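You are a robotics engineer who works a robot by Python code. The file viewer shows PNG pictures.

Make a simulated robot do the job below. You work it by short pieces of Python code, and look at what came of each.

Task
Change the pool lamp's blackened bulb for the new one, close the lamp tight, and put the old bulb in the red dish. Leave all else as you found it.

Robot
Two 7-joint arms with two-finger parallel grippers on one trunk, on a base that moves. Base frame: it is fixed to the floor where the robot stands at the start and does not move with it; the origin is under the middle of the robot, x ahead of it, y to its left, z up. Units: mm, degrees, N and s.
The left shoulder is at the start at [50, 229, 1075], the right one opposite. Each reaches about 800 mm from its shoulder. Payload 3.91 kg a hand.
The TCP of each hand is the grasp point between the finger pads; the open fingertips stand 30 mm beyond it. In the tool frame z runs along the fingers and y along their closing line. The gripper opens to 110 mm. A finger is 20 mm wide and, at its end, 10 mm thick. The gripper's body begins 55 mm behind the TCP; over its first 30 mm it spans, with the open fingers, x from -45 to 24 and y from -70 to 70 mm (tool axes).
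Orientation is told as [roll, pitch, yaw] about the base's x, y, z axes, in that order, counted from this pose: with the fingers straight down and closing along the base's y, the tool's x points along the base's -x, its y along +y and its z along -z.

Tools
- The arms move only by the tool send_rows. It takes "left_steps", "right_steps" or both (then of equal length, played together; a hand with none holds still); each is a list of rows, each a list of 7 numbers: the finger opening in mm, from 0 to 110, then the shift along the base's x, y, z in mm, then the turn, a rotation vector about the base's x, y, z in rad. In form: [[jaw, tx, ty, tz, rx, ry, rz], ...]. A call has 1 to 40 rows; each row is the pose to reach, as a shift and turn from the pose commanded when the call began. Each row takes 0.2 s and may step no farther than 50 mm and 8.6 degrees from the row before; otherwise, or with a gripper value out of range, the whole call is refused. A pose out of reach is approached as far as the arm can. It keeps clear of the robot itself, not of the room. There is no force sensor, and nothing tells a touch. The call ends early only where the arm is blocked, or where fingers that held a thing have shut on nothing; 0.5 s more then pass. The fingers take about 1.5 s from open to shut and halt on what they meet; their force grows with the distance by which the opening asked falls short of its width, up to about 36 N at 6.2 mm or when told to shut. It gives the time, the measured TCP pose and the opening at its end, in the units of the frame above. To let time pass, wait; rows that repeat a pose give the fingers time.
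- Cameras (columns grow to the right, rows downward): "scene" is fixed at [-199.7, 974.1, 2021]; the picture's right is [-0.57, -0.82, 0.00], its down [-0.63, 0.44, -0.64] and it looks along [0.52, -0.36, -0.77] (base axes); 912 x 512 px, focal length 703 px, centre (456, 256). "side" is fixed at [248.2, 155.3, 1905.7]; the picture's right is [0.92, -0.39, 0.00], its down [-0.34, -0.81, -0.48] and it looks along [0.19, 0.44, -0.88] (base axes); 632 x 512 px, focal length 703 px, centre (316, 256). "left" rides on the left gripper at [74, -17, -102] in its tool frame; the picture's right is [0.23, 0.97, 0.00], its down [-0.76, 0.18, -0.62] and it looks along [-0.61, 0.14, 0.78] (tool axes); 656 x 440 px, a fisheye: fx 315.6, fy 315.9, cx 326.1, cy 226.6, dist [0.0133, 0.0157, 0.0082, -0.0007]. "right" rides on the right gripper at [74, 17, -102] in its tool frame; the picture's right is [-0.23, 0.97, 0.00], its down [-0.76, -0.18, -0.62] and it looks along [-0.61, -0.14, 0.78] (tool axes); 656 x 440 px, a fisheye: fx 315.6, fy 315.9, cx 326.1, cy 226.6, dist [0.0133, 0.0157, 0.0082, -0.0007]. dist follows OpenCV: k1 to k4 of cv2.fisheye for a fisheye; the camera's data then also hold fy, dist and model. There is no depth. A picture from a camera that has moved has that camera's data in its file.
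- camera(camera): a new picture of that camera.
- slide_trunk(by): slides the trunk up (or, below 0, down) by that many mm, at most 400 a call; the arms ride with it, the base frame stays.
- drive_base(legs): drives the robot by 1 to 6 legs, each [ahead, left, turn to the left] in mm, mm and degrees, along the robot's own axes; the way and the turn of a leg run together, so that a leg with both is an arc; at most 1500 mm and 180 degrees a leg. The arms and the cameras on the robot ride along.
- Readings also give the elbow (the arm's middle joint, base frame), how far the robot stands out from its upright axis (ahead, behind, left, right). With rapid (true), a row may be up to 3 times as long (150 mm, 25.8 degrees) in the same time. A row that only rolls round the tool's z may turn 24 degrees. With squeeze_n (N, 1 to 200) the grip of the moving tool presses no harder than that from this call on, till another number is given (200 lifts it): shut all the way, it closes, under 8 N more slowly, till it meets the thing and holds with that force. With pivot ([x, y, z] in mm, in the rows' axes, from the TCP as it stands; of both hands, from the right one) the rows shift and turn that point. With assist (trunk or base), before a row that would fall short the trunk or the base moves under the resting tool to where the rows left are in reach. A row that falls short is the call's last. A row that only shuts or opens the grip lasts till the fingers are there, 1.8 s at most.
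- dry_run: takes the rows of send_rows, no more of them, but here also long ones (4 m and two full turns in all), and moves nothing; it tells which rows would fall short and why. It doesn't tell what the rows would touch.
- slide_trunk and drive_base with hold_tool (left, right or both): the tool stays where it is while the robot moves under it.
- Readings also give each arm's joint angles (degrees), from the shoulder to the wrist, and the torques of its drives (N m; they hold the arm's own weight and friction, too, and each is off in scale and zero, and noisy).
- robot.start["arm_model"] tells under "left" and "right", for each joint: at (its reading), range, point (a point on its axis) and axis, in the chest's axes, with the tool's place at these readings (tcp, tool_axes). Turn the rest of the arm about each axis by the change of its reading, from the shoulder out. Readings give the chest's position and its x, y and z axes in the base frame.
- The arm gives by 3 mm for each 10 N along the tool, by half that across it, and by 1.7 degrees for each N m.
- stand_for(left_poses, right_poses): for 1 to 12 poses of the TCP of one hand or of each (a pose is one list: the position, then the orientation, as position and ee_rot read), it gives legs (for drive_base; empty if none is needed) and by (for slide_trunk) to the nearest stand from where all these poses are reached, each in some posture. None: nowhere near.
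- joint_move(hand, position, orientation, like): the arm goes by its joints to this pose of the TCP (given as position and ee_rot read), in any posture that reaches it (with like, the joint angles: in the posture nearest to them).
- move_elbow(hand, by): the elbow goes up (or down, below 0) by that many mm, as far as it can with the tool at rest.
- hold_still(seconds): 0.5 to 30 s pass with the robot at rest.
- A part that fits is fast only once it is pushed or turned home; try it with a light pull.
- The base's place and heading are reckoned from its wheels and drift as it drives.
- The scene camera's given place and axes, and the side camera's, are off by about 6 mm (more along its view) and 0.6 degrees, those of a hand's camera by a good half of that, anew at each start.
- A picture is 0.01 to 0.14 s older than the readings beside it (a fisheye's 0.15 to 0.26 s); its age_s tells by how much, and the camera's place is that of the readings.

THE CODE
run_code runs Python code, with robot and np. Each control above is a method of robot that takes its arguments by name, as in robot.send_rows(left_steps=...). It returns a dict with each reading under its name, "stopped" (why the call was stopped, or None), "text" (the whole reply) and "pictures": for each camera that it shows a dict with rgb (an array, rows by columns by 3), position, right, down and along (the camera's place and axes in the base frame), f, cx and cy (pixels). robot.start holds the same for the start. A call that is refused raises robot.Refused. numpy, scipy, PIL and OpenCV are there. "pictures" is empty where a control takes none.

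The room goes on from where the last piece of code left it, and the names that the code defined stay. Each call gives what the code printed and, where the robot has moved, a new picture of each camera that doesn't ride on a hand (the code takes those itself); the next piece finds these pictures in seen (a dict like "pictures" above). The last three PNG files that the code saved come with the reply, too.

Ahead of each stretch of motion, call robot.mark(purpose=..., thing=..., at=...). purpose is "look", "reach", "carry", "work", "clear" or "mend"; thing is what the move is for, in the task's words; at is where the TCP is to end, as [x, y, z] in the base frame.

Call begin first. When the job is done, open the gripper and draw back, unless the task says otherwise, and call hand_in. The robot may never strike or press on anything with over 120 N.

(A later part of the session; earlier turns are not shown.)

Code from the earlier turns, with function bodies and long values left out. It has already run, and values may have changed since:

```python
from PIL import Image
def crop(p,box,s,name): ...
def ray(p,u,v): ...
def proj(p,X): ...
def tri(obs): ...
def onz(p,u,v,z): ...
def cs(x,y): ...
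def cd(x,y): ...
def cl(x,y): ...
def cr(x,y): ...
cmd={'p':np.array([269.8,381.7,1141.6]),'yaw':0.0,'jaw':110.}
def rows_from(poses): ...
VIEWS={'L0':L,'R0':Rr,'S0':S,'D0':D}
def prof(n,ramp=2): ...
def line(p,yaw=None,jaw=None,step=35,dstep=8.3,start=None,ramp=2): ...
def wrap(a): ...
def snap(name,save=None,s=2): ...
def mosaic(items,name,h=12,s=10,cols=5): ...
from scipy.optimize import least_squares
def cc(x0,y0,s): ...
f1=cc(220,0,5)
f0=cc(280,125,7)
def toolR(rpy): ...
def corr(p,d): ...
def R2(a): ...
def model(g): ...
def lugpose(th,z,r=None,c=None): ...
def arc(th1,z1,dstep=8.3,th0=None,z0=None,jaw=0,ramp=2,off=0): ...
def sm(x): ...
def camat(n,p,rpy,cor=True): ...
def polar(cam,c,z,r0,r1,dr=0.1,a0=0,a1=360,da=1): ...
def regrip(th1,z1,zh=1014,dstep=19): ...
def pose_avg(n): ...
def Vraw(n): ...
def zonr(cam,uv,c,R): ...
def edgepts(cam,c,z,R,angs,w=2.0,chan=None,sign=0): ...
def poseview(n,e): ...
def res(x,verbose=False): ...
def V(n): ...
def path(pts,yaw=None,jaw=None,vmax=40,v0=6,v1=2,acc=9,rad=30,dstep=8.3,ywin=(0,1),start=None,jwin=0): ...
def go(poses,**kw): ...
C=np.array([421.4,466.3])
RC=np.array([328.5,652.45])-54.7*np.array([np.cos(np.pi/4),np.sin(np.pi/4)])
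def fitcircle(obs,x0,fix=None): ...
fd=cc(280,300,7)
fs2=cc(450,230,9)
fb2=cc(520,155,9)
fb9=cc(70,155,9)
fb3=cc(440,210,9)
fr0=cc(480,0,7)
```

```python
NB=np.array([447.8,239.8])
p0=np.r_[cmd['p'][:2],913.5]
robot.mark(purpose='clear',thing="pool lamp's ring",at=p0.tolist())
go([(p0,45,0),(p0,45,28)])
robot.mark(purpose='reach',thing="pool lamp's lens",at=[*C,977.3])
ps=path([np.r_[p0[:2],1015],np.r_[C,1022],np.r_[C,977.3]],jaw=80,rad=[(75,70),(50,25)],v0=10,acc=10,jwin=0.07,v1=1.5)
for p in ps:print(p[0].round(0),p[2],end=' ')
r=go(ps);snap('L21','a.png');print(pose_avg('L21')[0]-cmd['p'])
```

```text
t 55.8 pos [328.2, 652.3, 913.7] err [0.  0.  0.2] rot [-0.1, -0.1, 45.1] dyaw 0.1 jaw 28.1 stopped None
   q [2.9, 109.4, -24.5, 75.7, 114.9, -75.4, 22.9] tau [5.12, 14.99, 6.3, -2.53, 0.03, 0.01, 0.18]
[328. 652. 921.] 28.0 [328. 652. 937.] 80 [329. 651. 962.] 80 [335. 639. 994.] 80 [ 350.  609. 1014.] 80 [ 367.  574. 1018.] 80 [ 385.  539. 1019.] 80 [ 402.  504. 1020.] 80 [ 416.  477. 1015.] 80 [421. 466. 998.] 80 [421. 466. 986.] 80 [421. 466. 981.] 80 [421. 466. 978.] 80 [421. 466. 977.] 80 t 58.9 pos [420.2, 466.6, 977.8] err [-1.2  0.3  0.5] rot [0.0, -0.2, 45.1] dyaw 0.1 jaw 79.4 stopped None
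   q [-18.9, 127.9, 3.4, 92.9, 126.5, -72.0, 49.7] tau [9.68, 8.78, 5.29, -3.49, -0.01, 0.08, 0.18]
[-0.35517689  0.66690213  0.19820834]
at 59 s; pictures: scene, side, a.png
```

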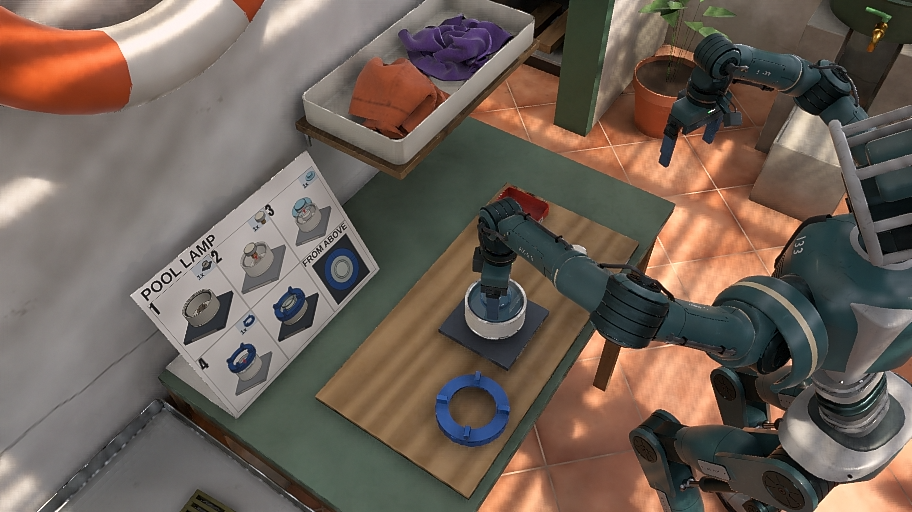

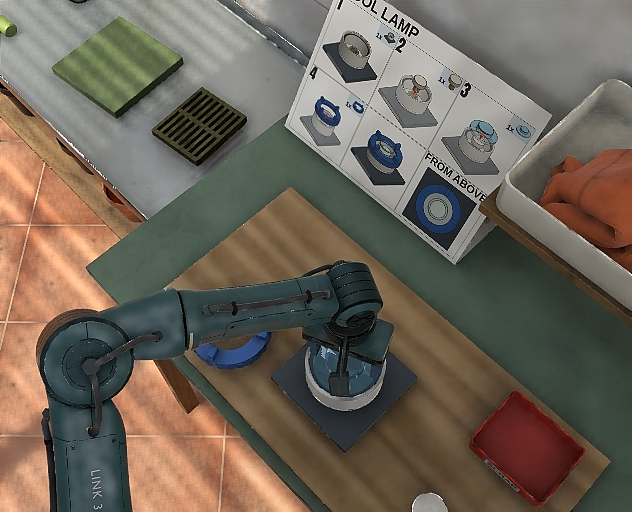

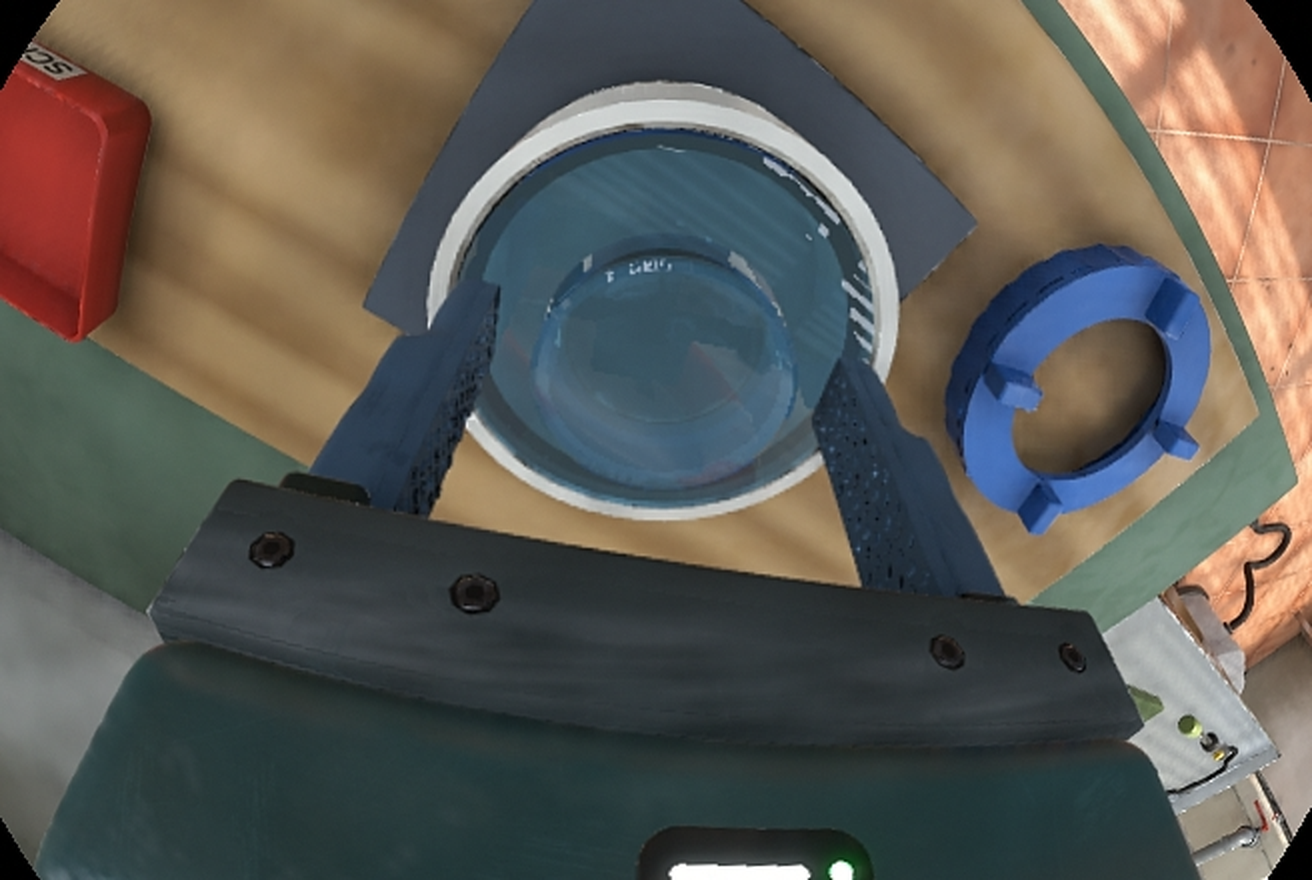

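```python
r=go([(cmd['p'],45,0)],squeeze_n=20);snap('L22')
assert 52<r['left_gripper_width']<62
LC=np.array([424.,630.])
robot.mark(purpose='carry',thing="pool lamp's lens",at=[*LC,898])
ps=path([np.r_[C,1018],np.r_[LC,1012],np.r_[LC,907]],rad=[(22,35),(55,55)],v0=4,acc=8,vmax=34,v1=2)
for p in ps:print(p[0].round(0),end=' ')
r=go(ps);snap('L23','a.png');crop(VIEWS['L23'],(210,40,460,270),5,'b.png')
```

```text
t 60.5 pos [420.2, 466.5, 977.9] err [-1.2  0.2  0.6] rot [0.0, -0.2, 45.1] dyaw 0.1 jaw 58.3 stopped None
   q [-18.9, 127.9, 3.4, 92.9, 126.5, -72.0, 49.7] tau [9.21, 9.68, 5.37, -3.18, -0.02, 0.04, 0.19]
[421. 466. 980.] [421. 466. 987.] [ 421.  467. 1000.] [ 422.  479. 1014.] [ 422.  507. 1016.] [ 423.  540. 1015.] [ 423.  573. 1014.] [ 424.  605. 1007.] [424. 626. 982.] [424. 630. 954.] [424. 630. 932.] [424. 630. 919.] [424. 630. 912.] [424. 630. 908.] [424. 630. 907.] t 63.9 pos [423.1, 629.3, 906.2] err [-0.9 -0.7 -0.8] rot [0.0, -0.2, 45.1] dyaw 0.1 jaw 58.2 stopped None
   q [-40.9, 118.6, 8.1, 60.2, 128.2, -72.3, 21.7] tau [10.61, 10.12, 4.73, -3.33, -0.04, 0.05, 0.21]
at 64 s; pictures: scene, side, a.png, b.png
```

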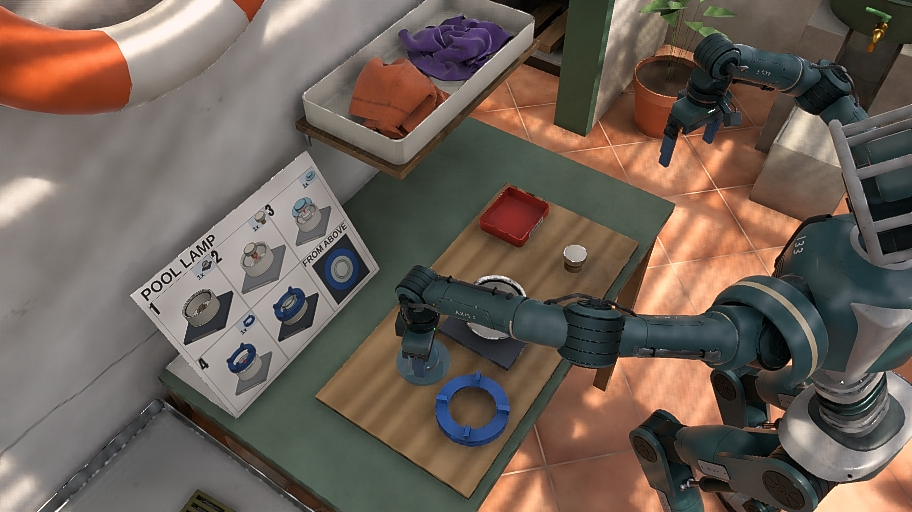

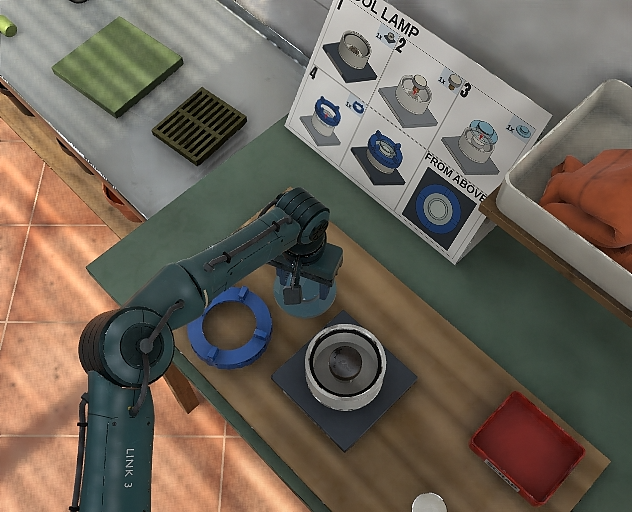

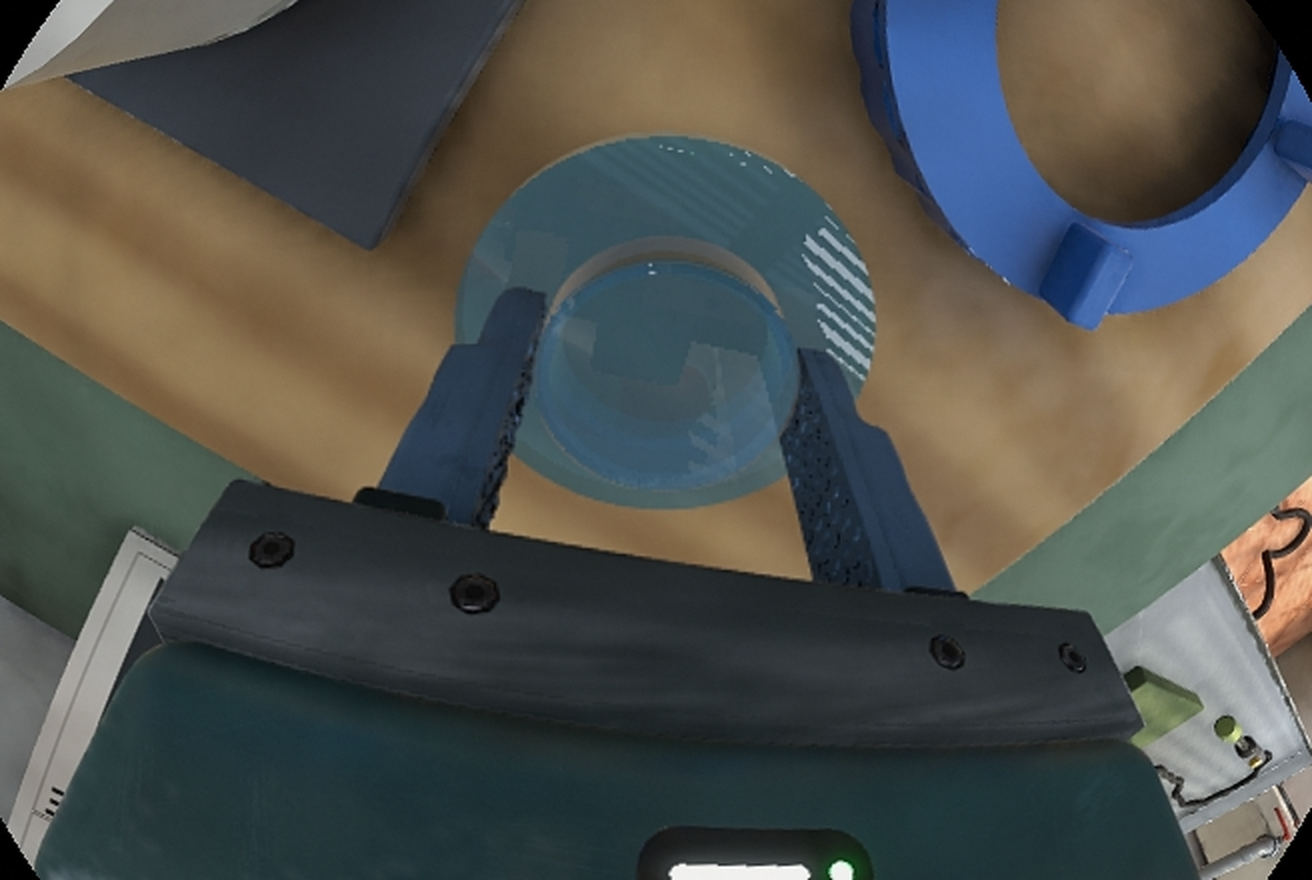

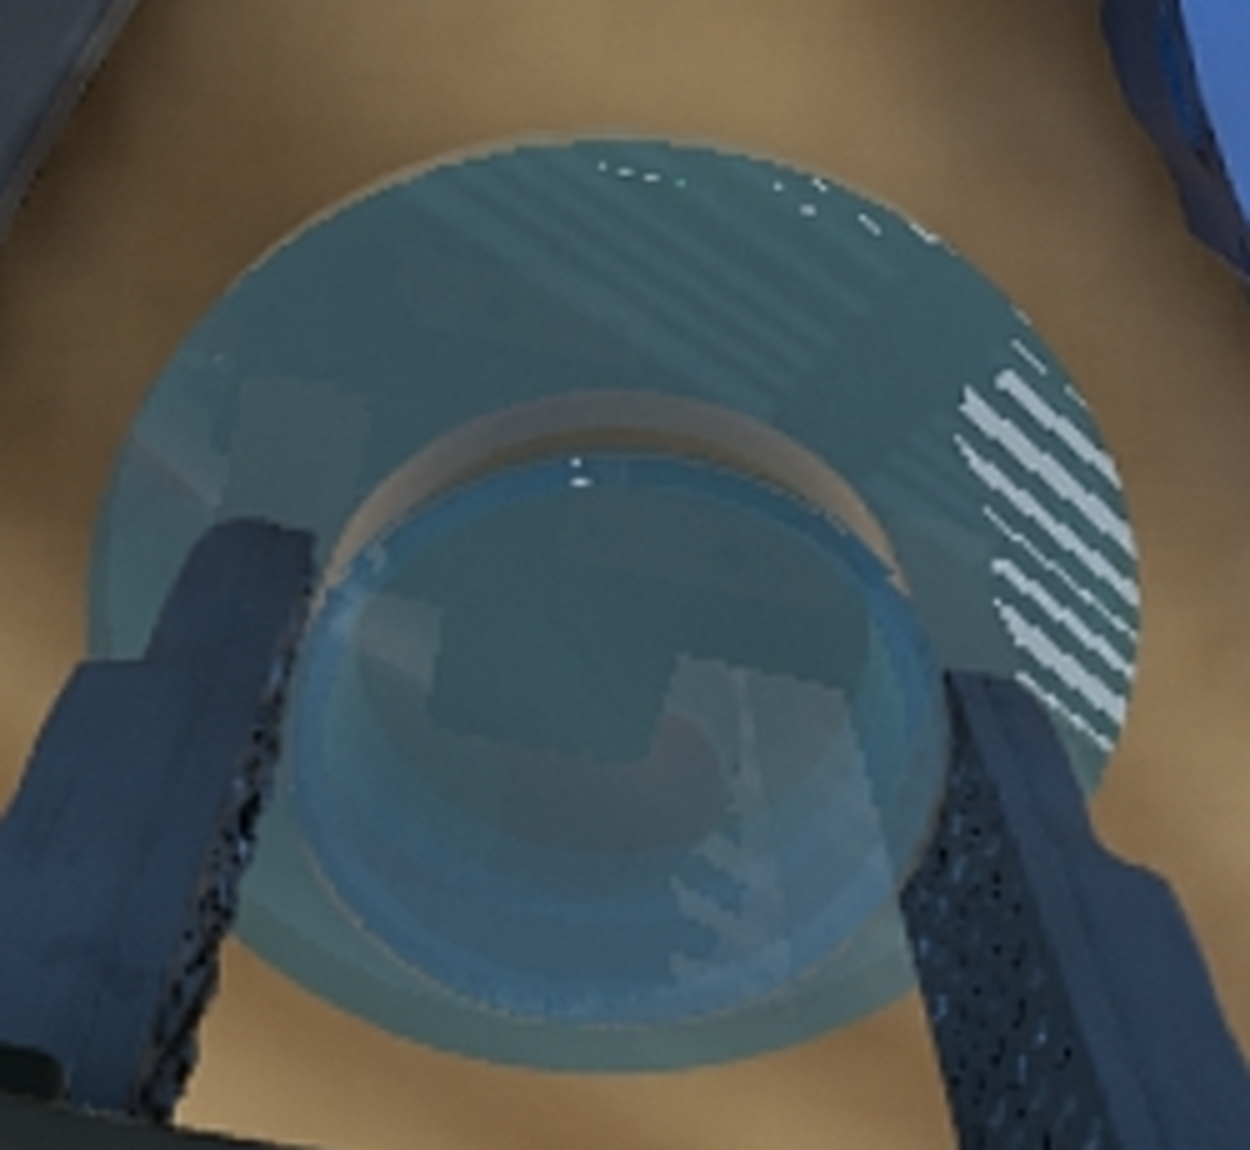

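```python
VIEWS['S23']=seen['scene'];VIEWS['D23']=seen['side']
f23=cc(210,40,5)
print(pose_avg('L23')[0],fitcircle({'L23':[f23(*a) for a in[(86,600),(135,430),(620,141),(1080,400),(1141,600),(850,1030),(620,1077),(300,985)]]},[423,629,873,50],fix={0:423.6,1:629.2}))
robot.mark(purpose='carry',thing="pool lamp's lens",at=[*LC,897.5])
r=go(path([np.r_[LC,897.5]],v0=6,v1=3));snap('L24');print(pose_avg('L24')[0])
crop(VIEWS['D23'],(290,310,400,420),9,'a.png')
```

```text
[423.38175216 629.30912778 906.03515963] (array([423.6, 629.2, 875.3,  50.3]), 0.54)
t 64.8 pos [422.6, 629.6, 901.9] err [-1.4 -0.4  4.4] rot [-0.1, -0.3, 45.2] dyaw 0.2 jaw 58.3 stopped None
   q [-41.9, 118.3, 8.4, 60.1, 128.2, -71.6, 21.6] tau [6.96, 8.6, 3.7, -2.28, 0.31, 0.2, 0.19]
[422.79134301 630.1337982  901.96933896]
at 65 s; pictures: scene, side, a.png
```

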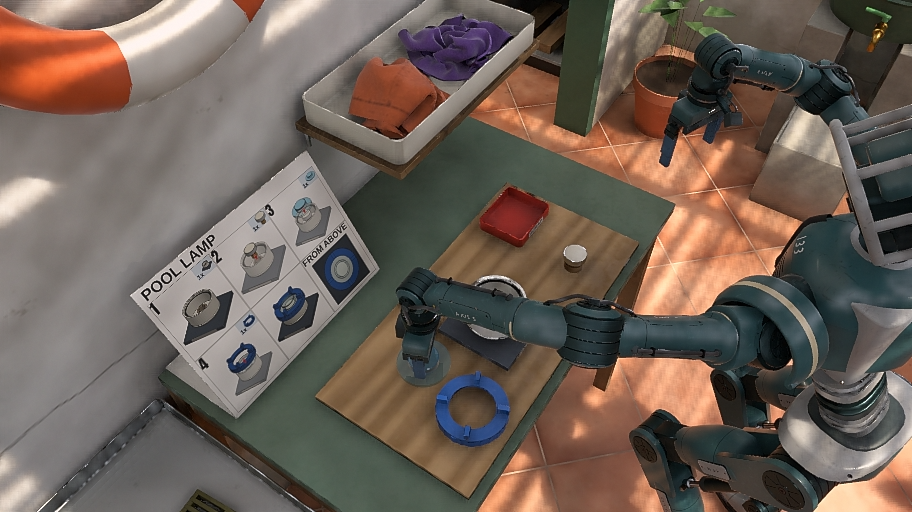

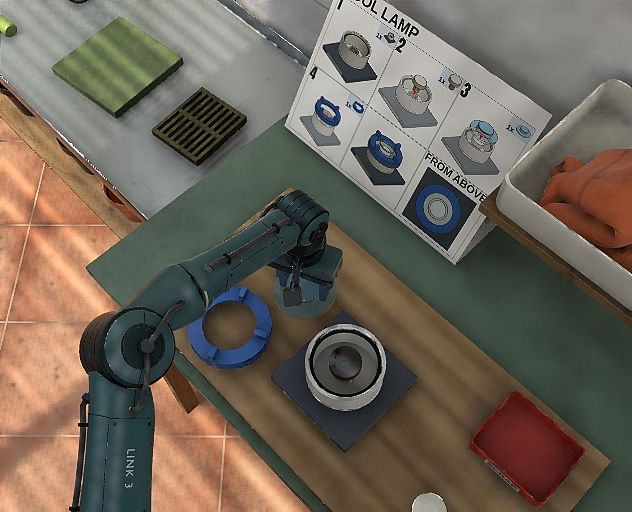

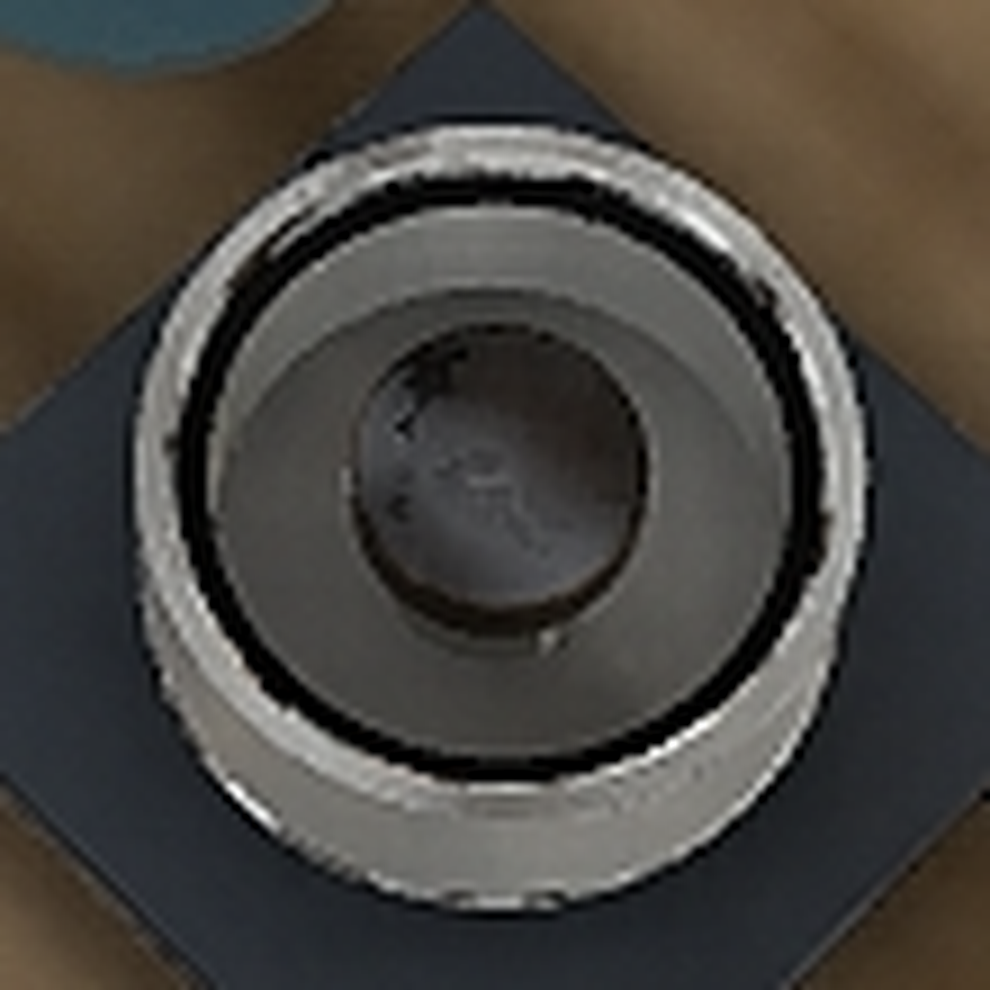

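```python
fd=cc(290,310,9);FX={0:421.3,1:466.3}
print('bulb top',fitcircle({'D23':[fd(*a) for a in[(352,465),(650,465),(500,322),(500,608)]]},[421,466,930,24],FX))
print('gasket inner',fitcircle({'D23':[fd(*a) for a in[(208,480),(793,480),(500,205),(500,758)]]},[421,466,930,47],FX))
print('floor',fitcircle({'D23':[fd(*a) for a in[(490,287),(300,350),(680,355),(230,440),(765,460)]]},[421,466,900,47],{**FX,3:47}))
cam=camat('L23',[0,0,0],[0,0,0])
for a in[(80,662),(148,658),(200,535),(315,535),(0,825),(1165,875),(1095,835),(1020,682),(945,670)]:
    o,d=ray(cam,*f23(*a));print(a,(o+d*(-10-o[0])/d[0]).round(1))
print('head bottom',zonr(V('L2'),fb2(380,310),NB,24.4),zonr(V('L9'),fb9(520,290),NB,24.4))
print('stand foot',fitcircle({'L2':[fb2(*a) for a in[(158,370),(210,235),(370,137),(415,160)]],'L9':[fb9(*a) for a in[(440,135),(510,116),(650,200),(712,330)]],'L3':[fb3(*a) for a in[(233,350),(300,235),(450,178),(515,195)]]},[448,240,864,19],{0:447.8,1:239.8}))
print('stand top',zonr(V('L2'),fb2(300,310),NB,19),zonr(V('L9'),fb9(560,260),NB,19))
print('dish',tri([(V('S0'),*cs(303,250)[1:]),(V('D0'),*cd(982,405)[1:])]),tri([(V('S0'),*cs(500,350)[1:]),(V('D0'),*cd(803,600)[1:])]),tri([(V('S0'),*cs(645,175)[1:]),(V('D0'),*cd(1080,860)[1:])]),tri([(V('S0'),*cs(445,85)[1:]),(V('D0'),*cd(1262,645)[1:])]))
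print('shelf',tri([(V('S0'),403,174),(V('D0'),479,206)]))
```

```text
bulb top (array([421.3, 466.3, 943. ,  24. ]), 0.09)
gasket inner (array([421.3, 466.3, 937.5,  46.9]), 0.07)
floor (array([421.3, 466.3, 902.5,  47. ]), 0.34)
(80, 662) [-10.  -43.3  -0.8]
(148, 658) [-10.  -38.7  -3. ]
(200, 535) [-10.  -39.4 -25.1]
(315, 535) [-10.  -29.8 -29.2]
(0, 825) [-10.  -42.9  20.3]
(1165, 875) [-10.   43.3  -1.2]
(1095, 835) [-10.   37.8  -5. ]
(1020, 682) [-10.   37.1 -30.3]
(945, 670) [-10.   29.  -28.9]
head bottom [450.2 264.1 887.9] [440.9 263.2 887.7]
stand foot (array([447.8, 239.8, 860.1,  19.7]), 0.48)
stand top [444.9 258.6 876.1] [443.  258.2 875.8]
dish (array([643.6, 342.2, 890.8]), [0.4, 0.4]) (array([549.1, 305.2, 888.8]), [0.7, 0.7]) (array([593.6, 189.5, 890. ]), [1.0, 1.0]) (array([692.2, 227.3, 887.6]), [0.2, 0.2])
shelf (array([ 631.1,  529.3, 1137.3]), [0.3, 0.3])
at 65 s; pictures: none, as the robot has not moved
```

```python
LCm=np.array([423.,629.8])
p0=np.r_[LC,902]
robot.mark(purpose='clear',thing="pool lamp's lens",at=p0.tolist())
go([(p0,45,0),(p0,45,76)],squeeze_n=20)
snap('L25')
robot.mark(purpose='reach',thing="blackened bulb",at=[*C,955])
ps=path([np.r_[LC,1008],np.r_[C,1012],np.r_[C,982]],yaw=-15,jaw=62,rad=[(60,55),(45,22)],v0=8,acc=10,jwin=0.2,v1=1.5,ywin=(0.08,0.97),vmax=36)
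for p in ps:print(p[0].round(0),round(p[1]),p[2],end=' ')
r=go(ps);snap('L26','a.png');print(pose_avg('L26')[0]-cmd['p']);crop(VIEWS['L26'],(200,20,460,270),5,'b.png')
```

```text
t 65.4 pos [423.4, 631.8, 901.5] err [-0.6  1.8 -0.5] rot [-0.1, -0.3, 45.2] dyaw 0.2 jaw 75.9 stopped None
   q [-41.2, 118.1, 8.1, 60.5, 127.9, -71.6, 21.8] tau [10.08, 9.9, 4.88, -3.61, 0.02, -0.03, 0.1]
[424. 630. 908.] 45 76.0 [424. 630. 921.] 45 76.0 [424. 630. 944.] 44 76.0 [424. 626. 976.] 37 62 [424. 611. 998.] 29 62 [ 423.  590. 1008.] 21 62 [ 423.  568. 1010.] 13 62 [ 423.  546. 1010.] 4 62 [ 422.  521. 1011.] -4 62 [ 422.  492. 1010.] -11 62 [ 421.  471. 1002.] -14 62 [421. 466. 991.] -15 62 [421. 466. 986.] -15 62 [421. 466. 983.] -15 62 [421. 466. 982.] -15 62 t 68.7 pos [420.3, 466.2, 983.7] err [-1.1 -0.1  1.7] rot [0.2, 0.0, -15.1] dyaw -0.1 jaw 62.5 stopped None
   q [-19.7, 121.5, 11.2, 92.9, 119.3, -78.4, -6.5] tau [9.12, 9.16, 6.05, -2.74, -0.02, 0.0, 0.11]
[-1.04866755 -0.15016187  0.83360197]
at 69 s; pictures: scene, side, a.png, b.png
```

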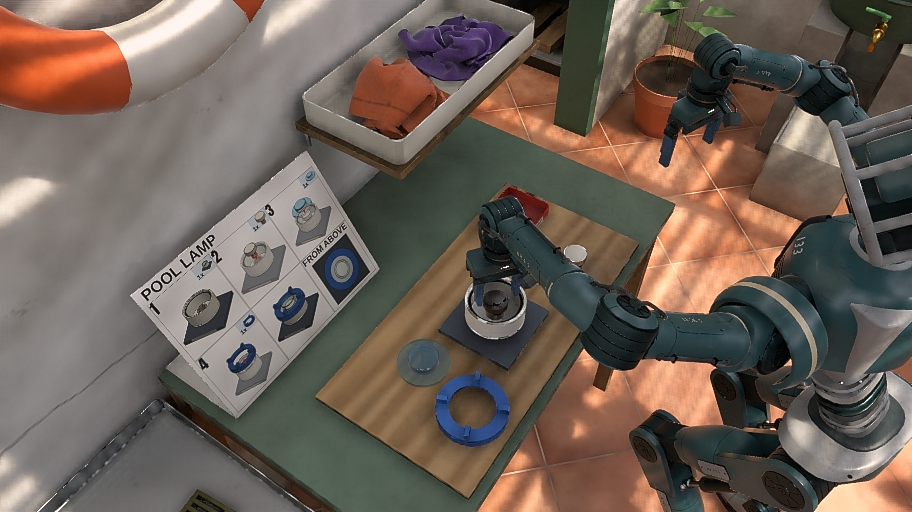

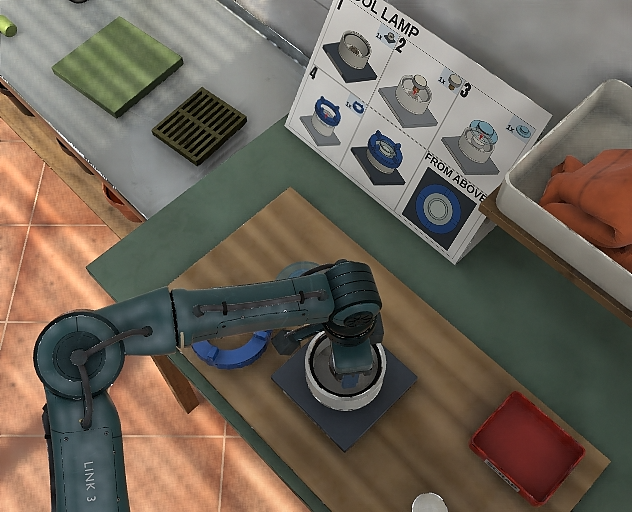

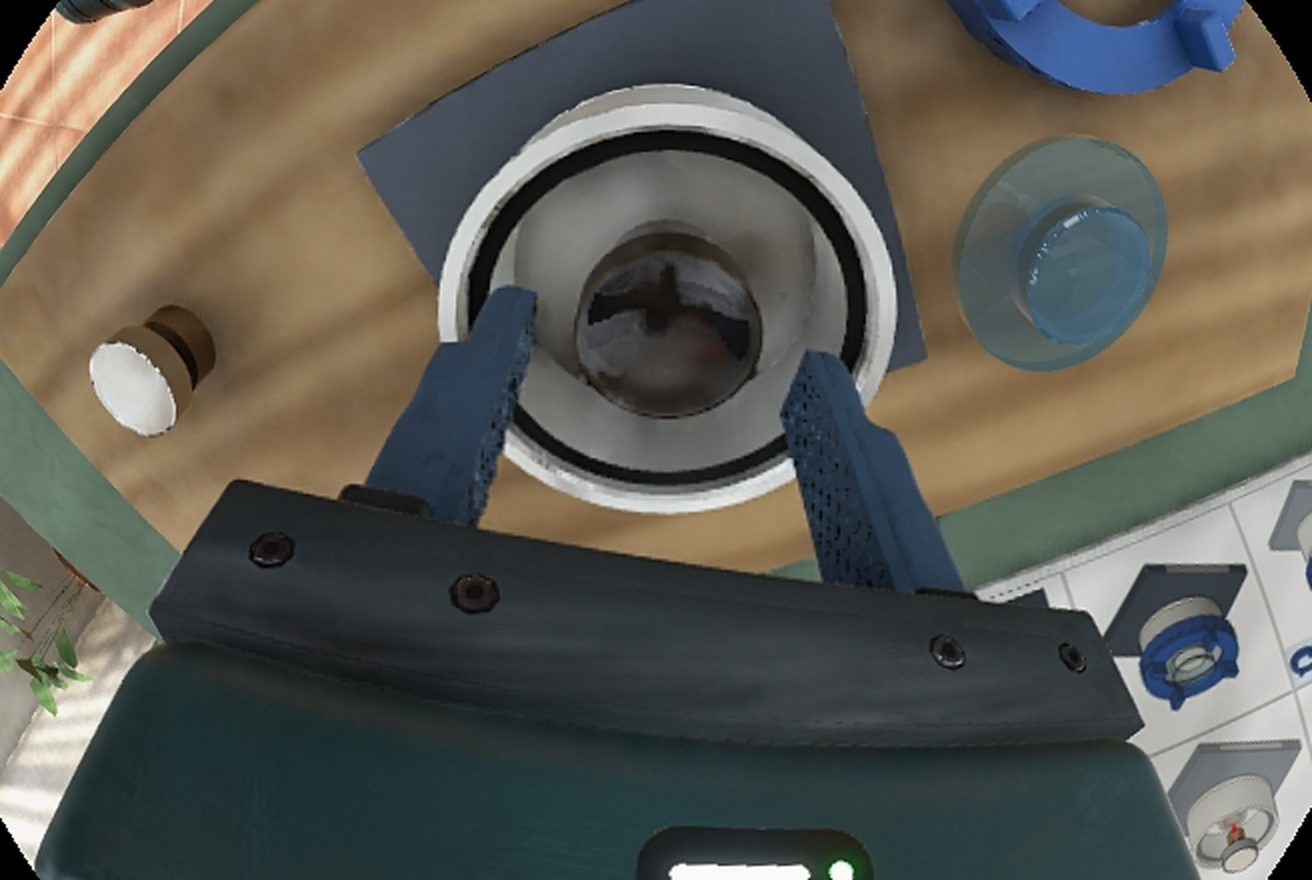

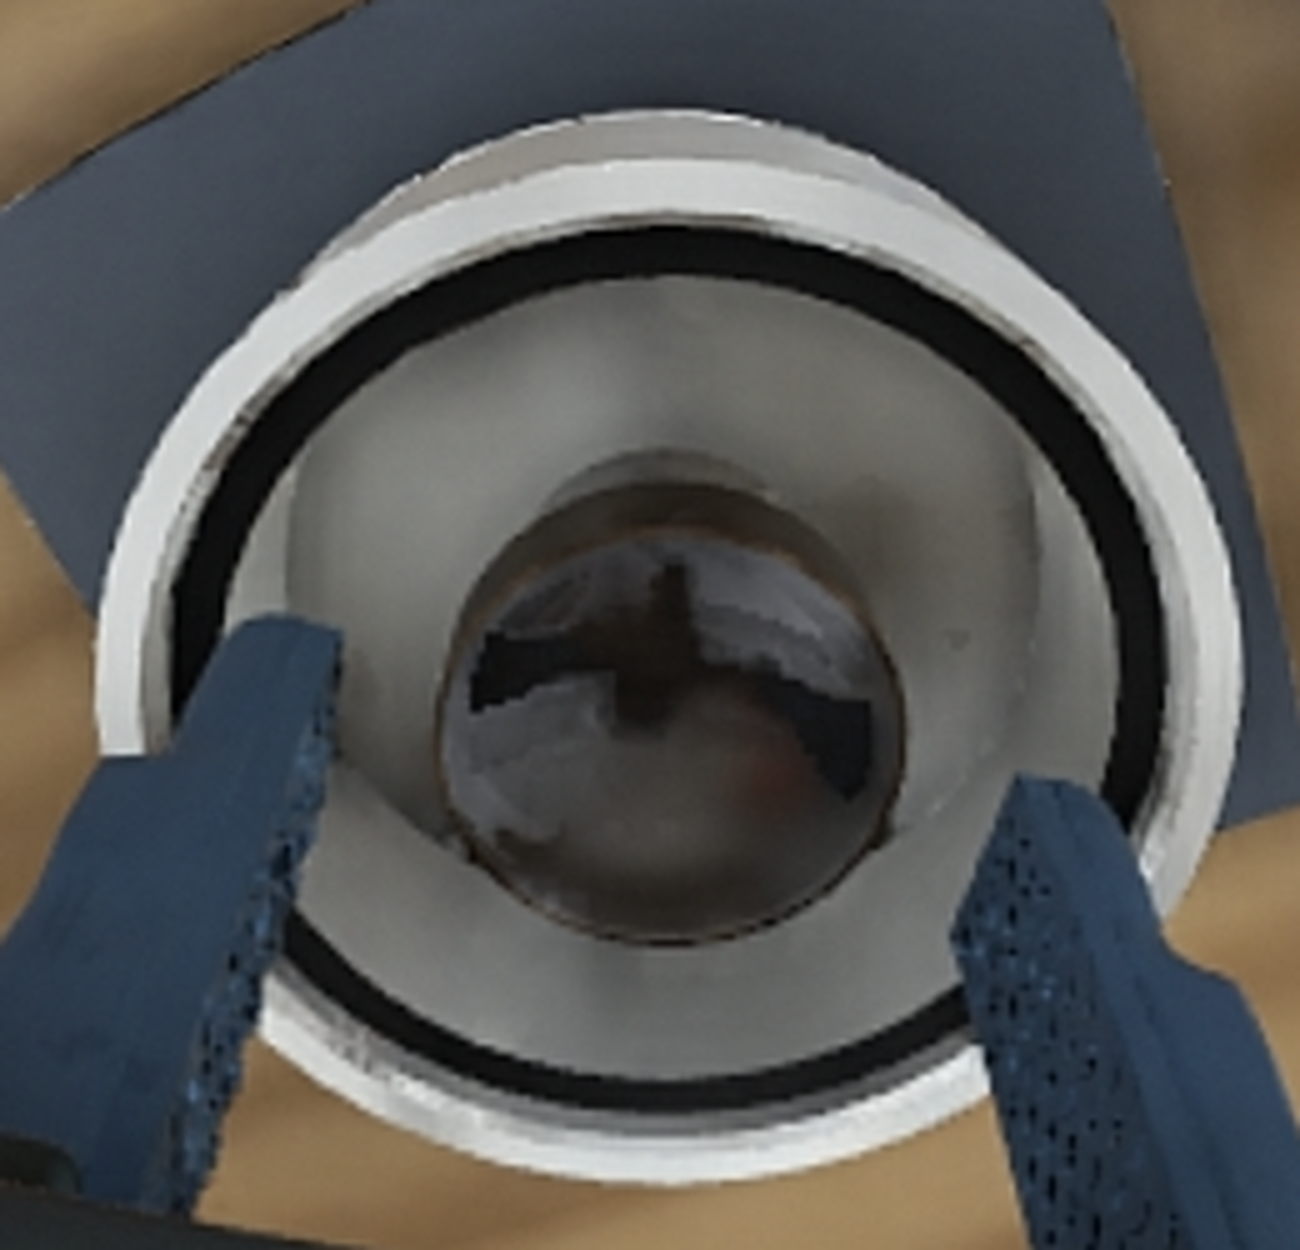

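```python
f26=cc(200,20,5)
print('rim',fitcircle({'L26':[f26(*a) for a in[(95,690),(150,460),(270,305),(660,157),(1100,355),(1243,660),(1200,880),(900,1135),(670,1186),(400,1122)]]},[421,466,943,59],{2:943.7}))
print('bulb',fitcircle({'L26':[f26(*a) for a in[(436,740),(670,526),(908,730),(670,947),(500,890),(840,890)]]},[421,466,943,24],{3:24.2}))
print('head bottom',zonr(V('L26'),f26(670,480),C,24.2))
cmd['p']=cmd['p']+[-0.6,0.3,0]
robot.mark(purpose='reach',thing="blackened bulb",at=[*C,955])
t=np.r_[C,955]
r=go(path([t],v0=8,acc=6,v1=3)+[(t,-15,0)]);snap('L27');print(pose_avg('L27')[0])
assert 44<r['left_gripper_width']<51
robot.mark(purpose='work',thing="blackened bulb",at=[*C,959])
r=go([(t+[0,0,k],-15,0) for k in(1.5,3,4)]);snap('L28','a.png');print(pose_avg('L28')[0])
```

```text
rim (array([421.8, 466.9, 943.7,  57.8]), 1.2)
bulb (array([423.3, 467. , 940.3,  24.2]), 0.49)
head bottom [397.2 467.6 931.6]
t 71.2 pos [420.2, 464.9, 955.8] err [-1.2 -1.4  0.8] rot [0.0, 0.0, -15.0] dyaw 0.0 jaw 46.4 stopped None
   q [-22.6, 120.4, 11.0, 93.9, 117.9, -75.1, -5.8] tau [8.54, 9.37, 6.27, -2.03, 0.62, -0.22, 0.13]
[420.89564518 464.89751263 955.26779042]
t 72.0 pos [420.5, 464.4, 959.7] err [-0.9 -1.9  0.7] rot [-0.1, 0.1, -15.0] dyaw 0.0 jaw 46.4 stopped None
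   q [-22.3, 120.5, 11.1, 93.7, 118.1, -75.7, -6.0] tau [9.66, 10.18, 6.59, -2.99, 0.15, -0.05, 0.17]
[421.01501494 465.24175489 959.52987562]
at 72 s; pictures: scene, side, a.png
```

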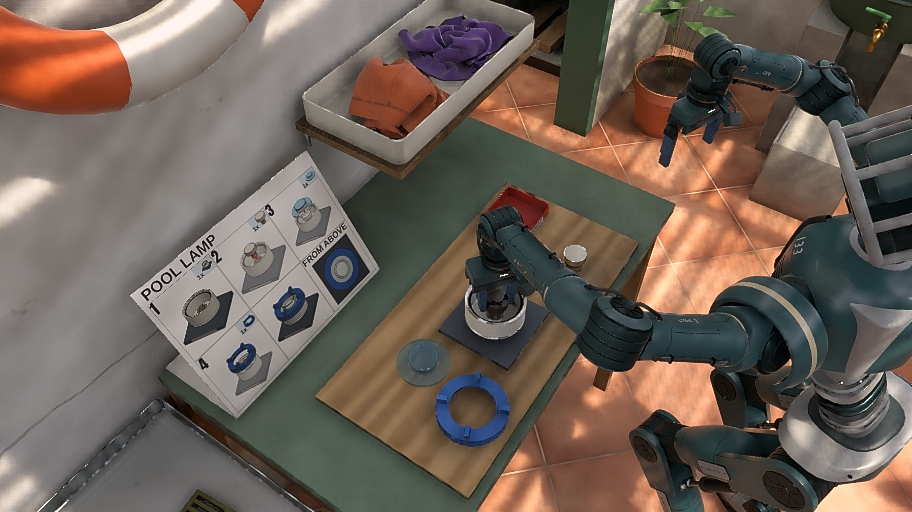

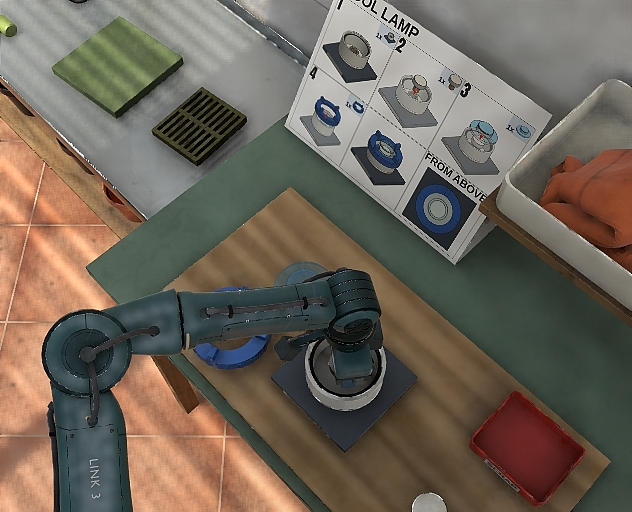

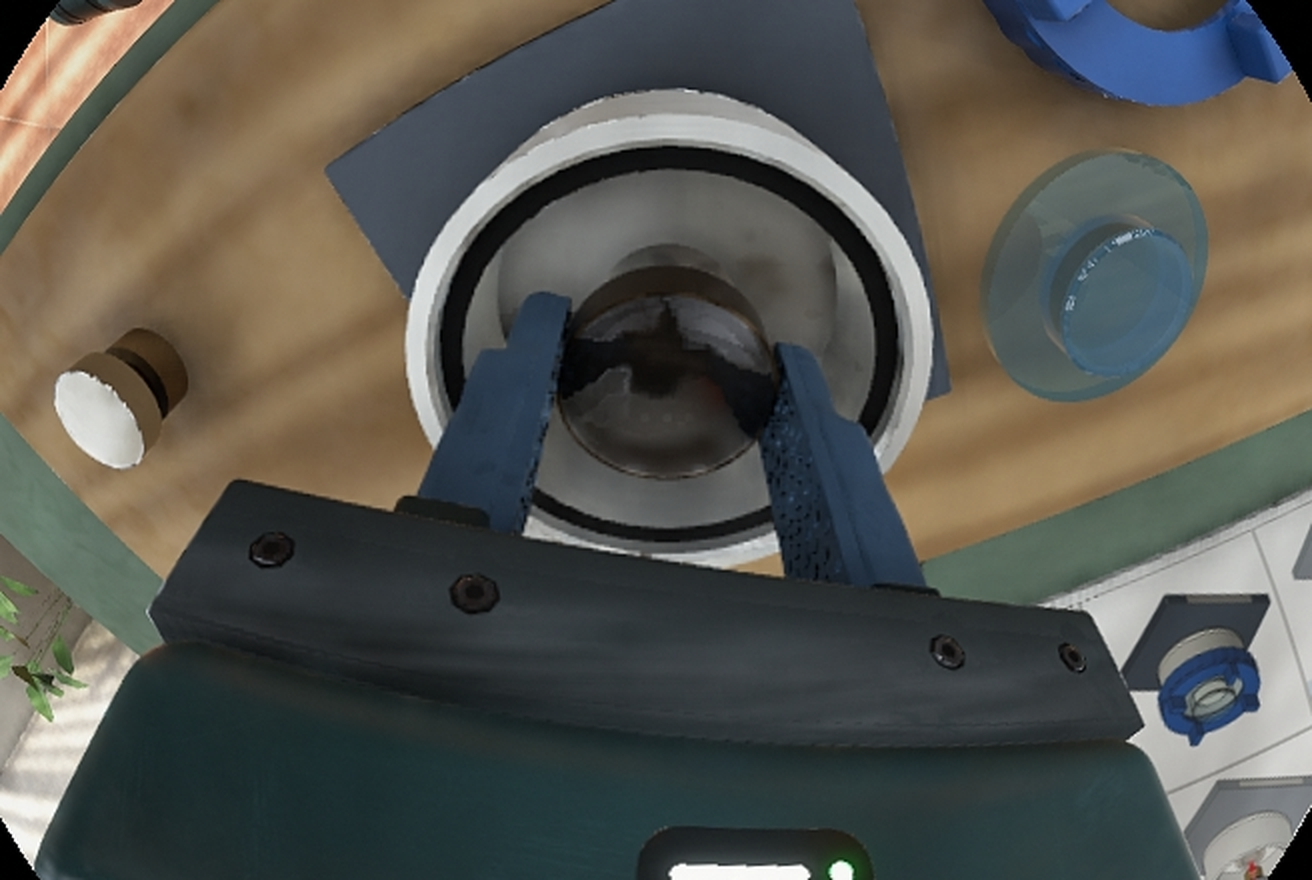

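```python
def side2(ns,box,s,name,g=0.7):
    T=[np.array(Image.fromarray(VIEWS[n]['rgb']).crop(box).resize(((box[2]-box[0])*s,(box[3]-box[1])*s),Image.LANCZOS)) for n in ns]
    Image.fromarray(((np.hstack(T)/255.)**g*255).astype('u1')).save(name)
side2(['L27','L28'],(265,105,405,255),5,'a.png')
```

```text
at 72 s; pictures: a.png
```

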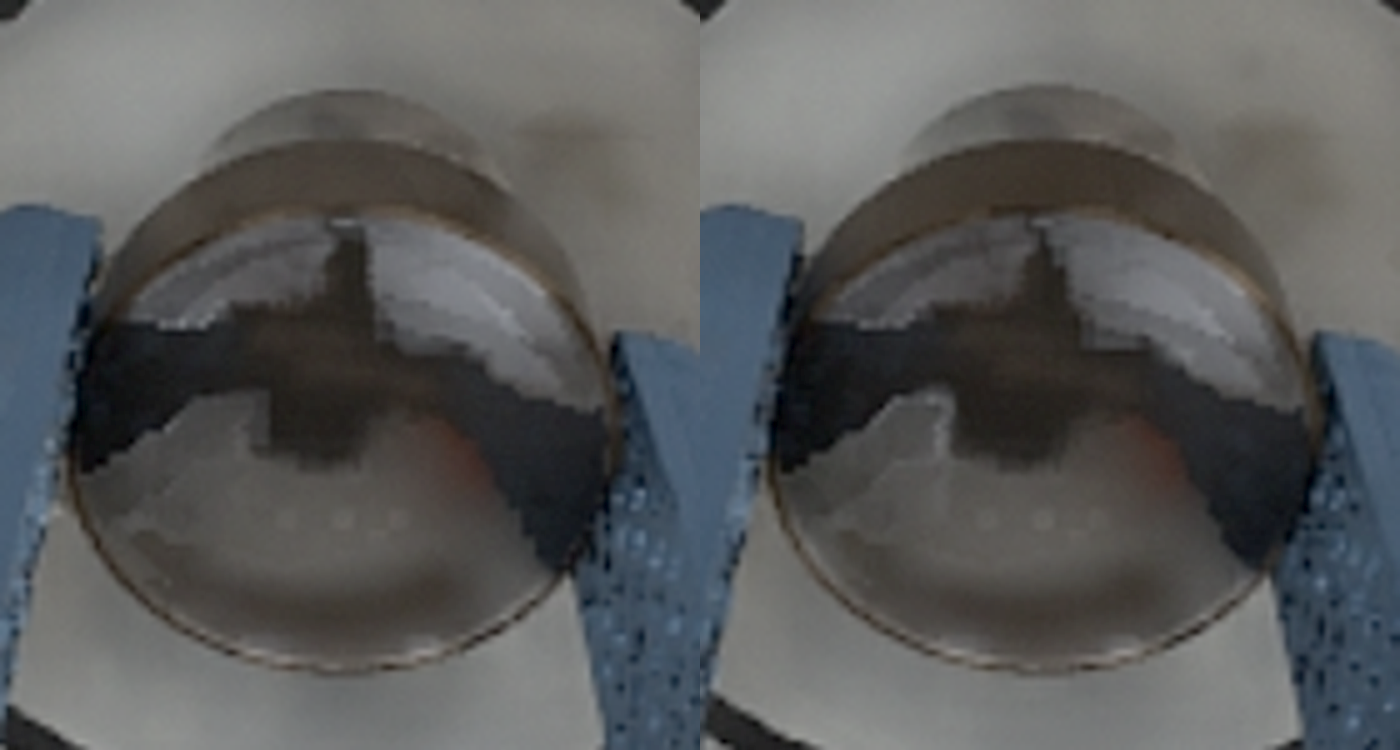

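```python
DS=np.array([613.,263.5])
robot.mark(purpose='carry',thing="old bulb",at=[*DS,919])
ps=path([np.r_[C,1024],np.r_[C*.5+DS*.5,1018],np.r_[DS,985],np.r_[DS,940]],yaw=10,rad=[(22,35),(50,50),(50,30)],v0=4,acc=7,v1=2,ywin=(0.2,0.9),vmax=36)
for p in ps:print(p[0].round(0),round(p[1]),end=' ')
r=go(ps);snap('L29','a.png');print(pose_avg('L29')[0]-cmd['p'])
```

```text
[421. 466. 962.] -15 [421. 466. 968.] -15 [421. 466. 980.] -15 [421. 466. 999.] -15 [ 429.  458. 1019.] -15 [ 451.  435. 1022.] -14 [ 474.  410. 1021.] -12 [ 498.  385. 1019.] -8 [ 522.  360. 1015.] -3 [ 545.  335. 1008.] 2 [ 568.  311. 1000.] 6 [590. 288. 992.] 9 [605. 272. 980.] 10 [612. 264. 964.] 10 [613. 264. 951.] 10 [613. 264. 945.] 10 [613. 264. 941.] 10 [613. 264. 940.] 10 Traceback (most recent call last):
  File "code39", line 6, in <module>
    r=go(ps);snap('L29','a.png');print(pose_avg('L29')[0]-cmd['p'])
  File "code27", line 5, in go
    if 'every row is in reach' not in d['text']: raise RuntimeError(d['text'])
                                                 ^^^^^^^^^^^^^^^^^^^^^^^^^^^^^
RuntimeError: left hand would fall short: row 12, 13, 14, 15, 16, 17, 18 (row 12: joint 1, 2 at its end (1 is at the shoulder); short by 4.0 mm and 0.0 degrees; another posture of the arm reaches the last pose; with assist the robot looks for a place from which the rows are in reach)
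at 72 s; pictures: scene, side
```

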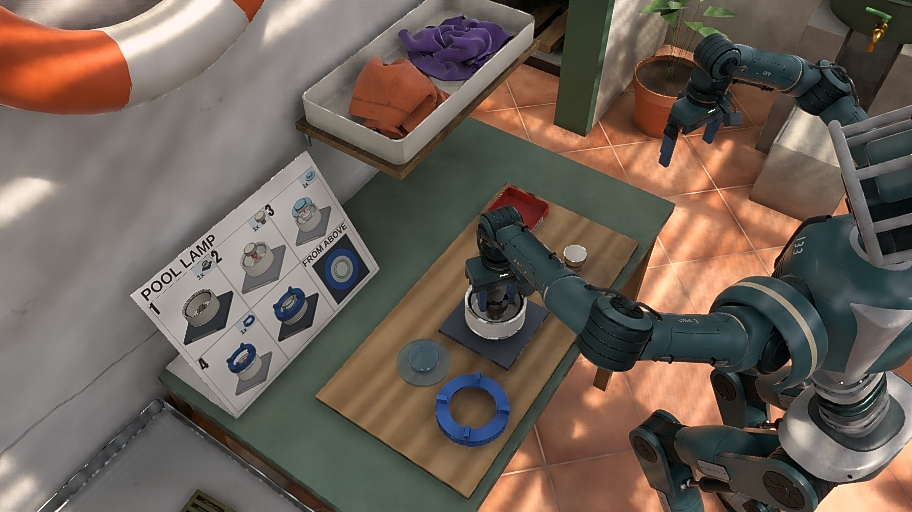

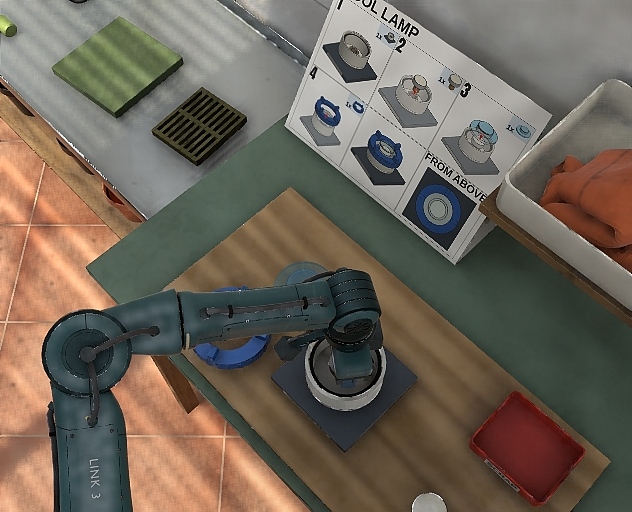

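```python
VIEWS['S29']=seen['scene'];VIEWS['D29']=seen['side'];VIEWS['R29']=robot.camera(camera='right')['pictures']['right']
crop(VIEWS['S29'],(450,160,600,350),7,'a.png');crop(VIEWS['D29'],(290,310,610,512),4,'b.png');crop(VIEWS['R29'],(440,100,656,300),5,'c.png')
```

```text
at 72 s; pictures: a.png, b.png, c.png
```

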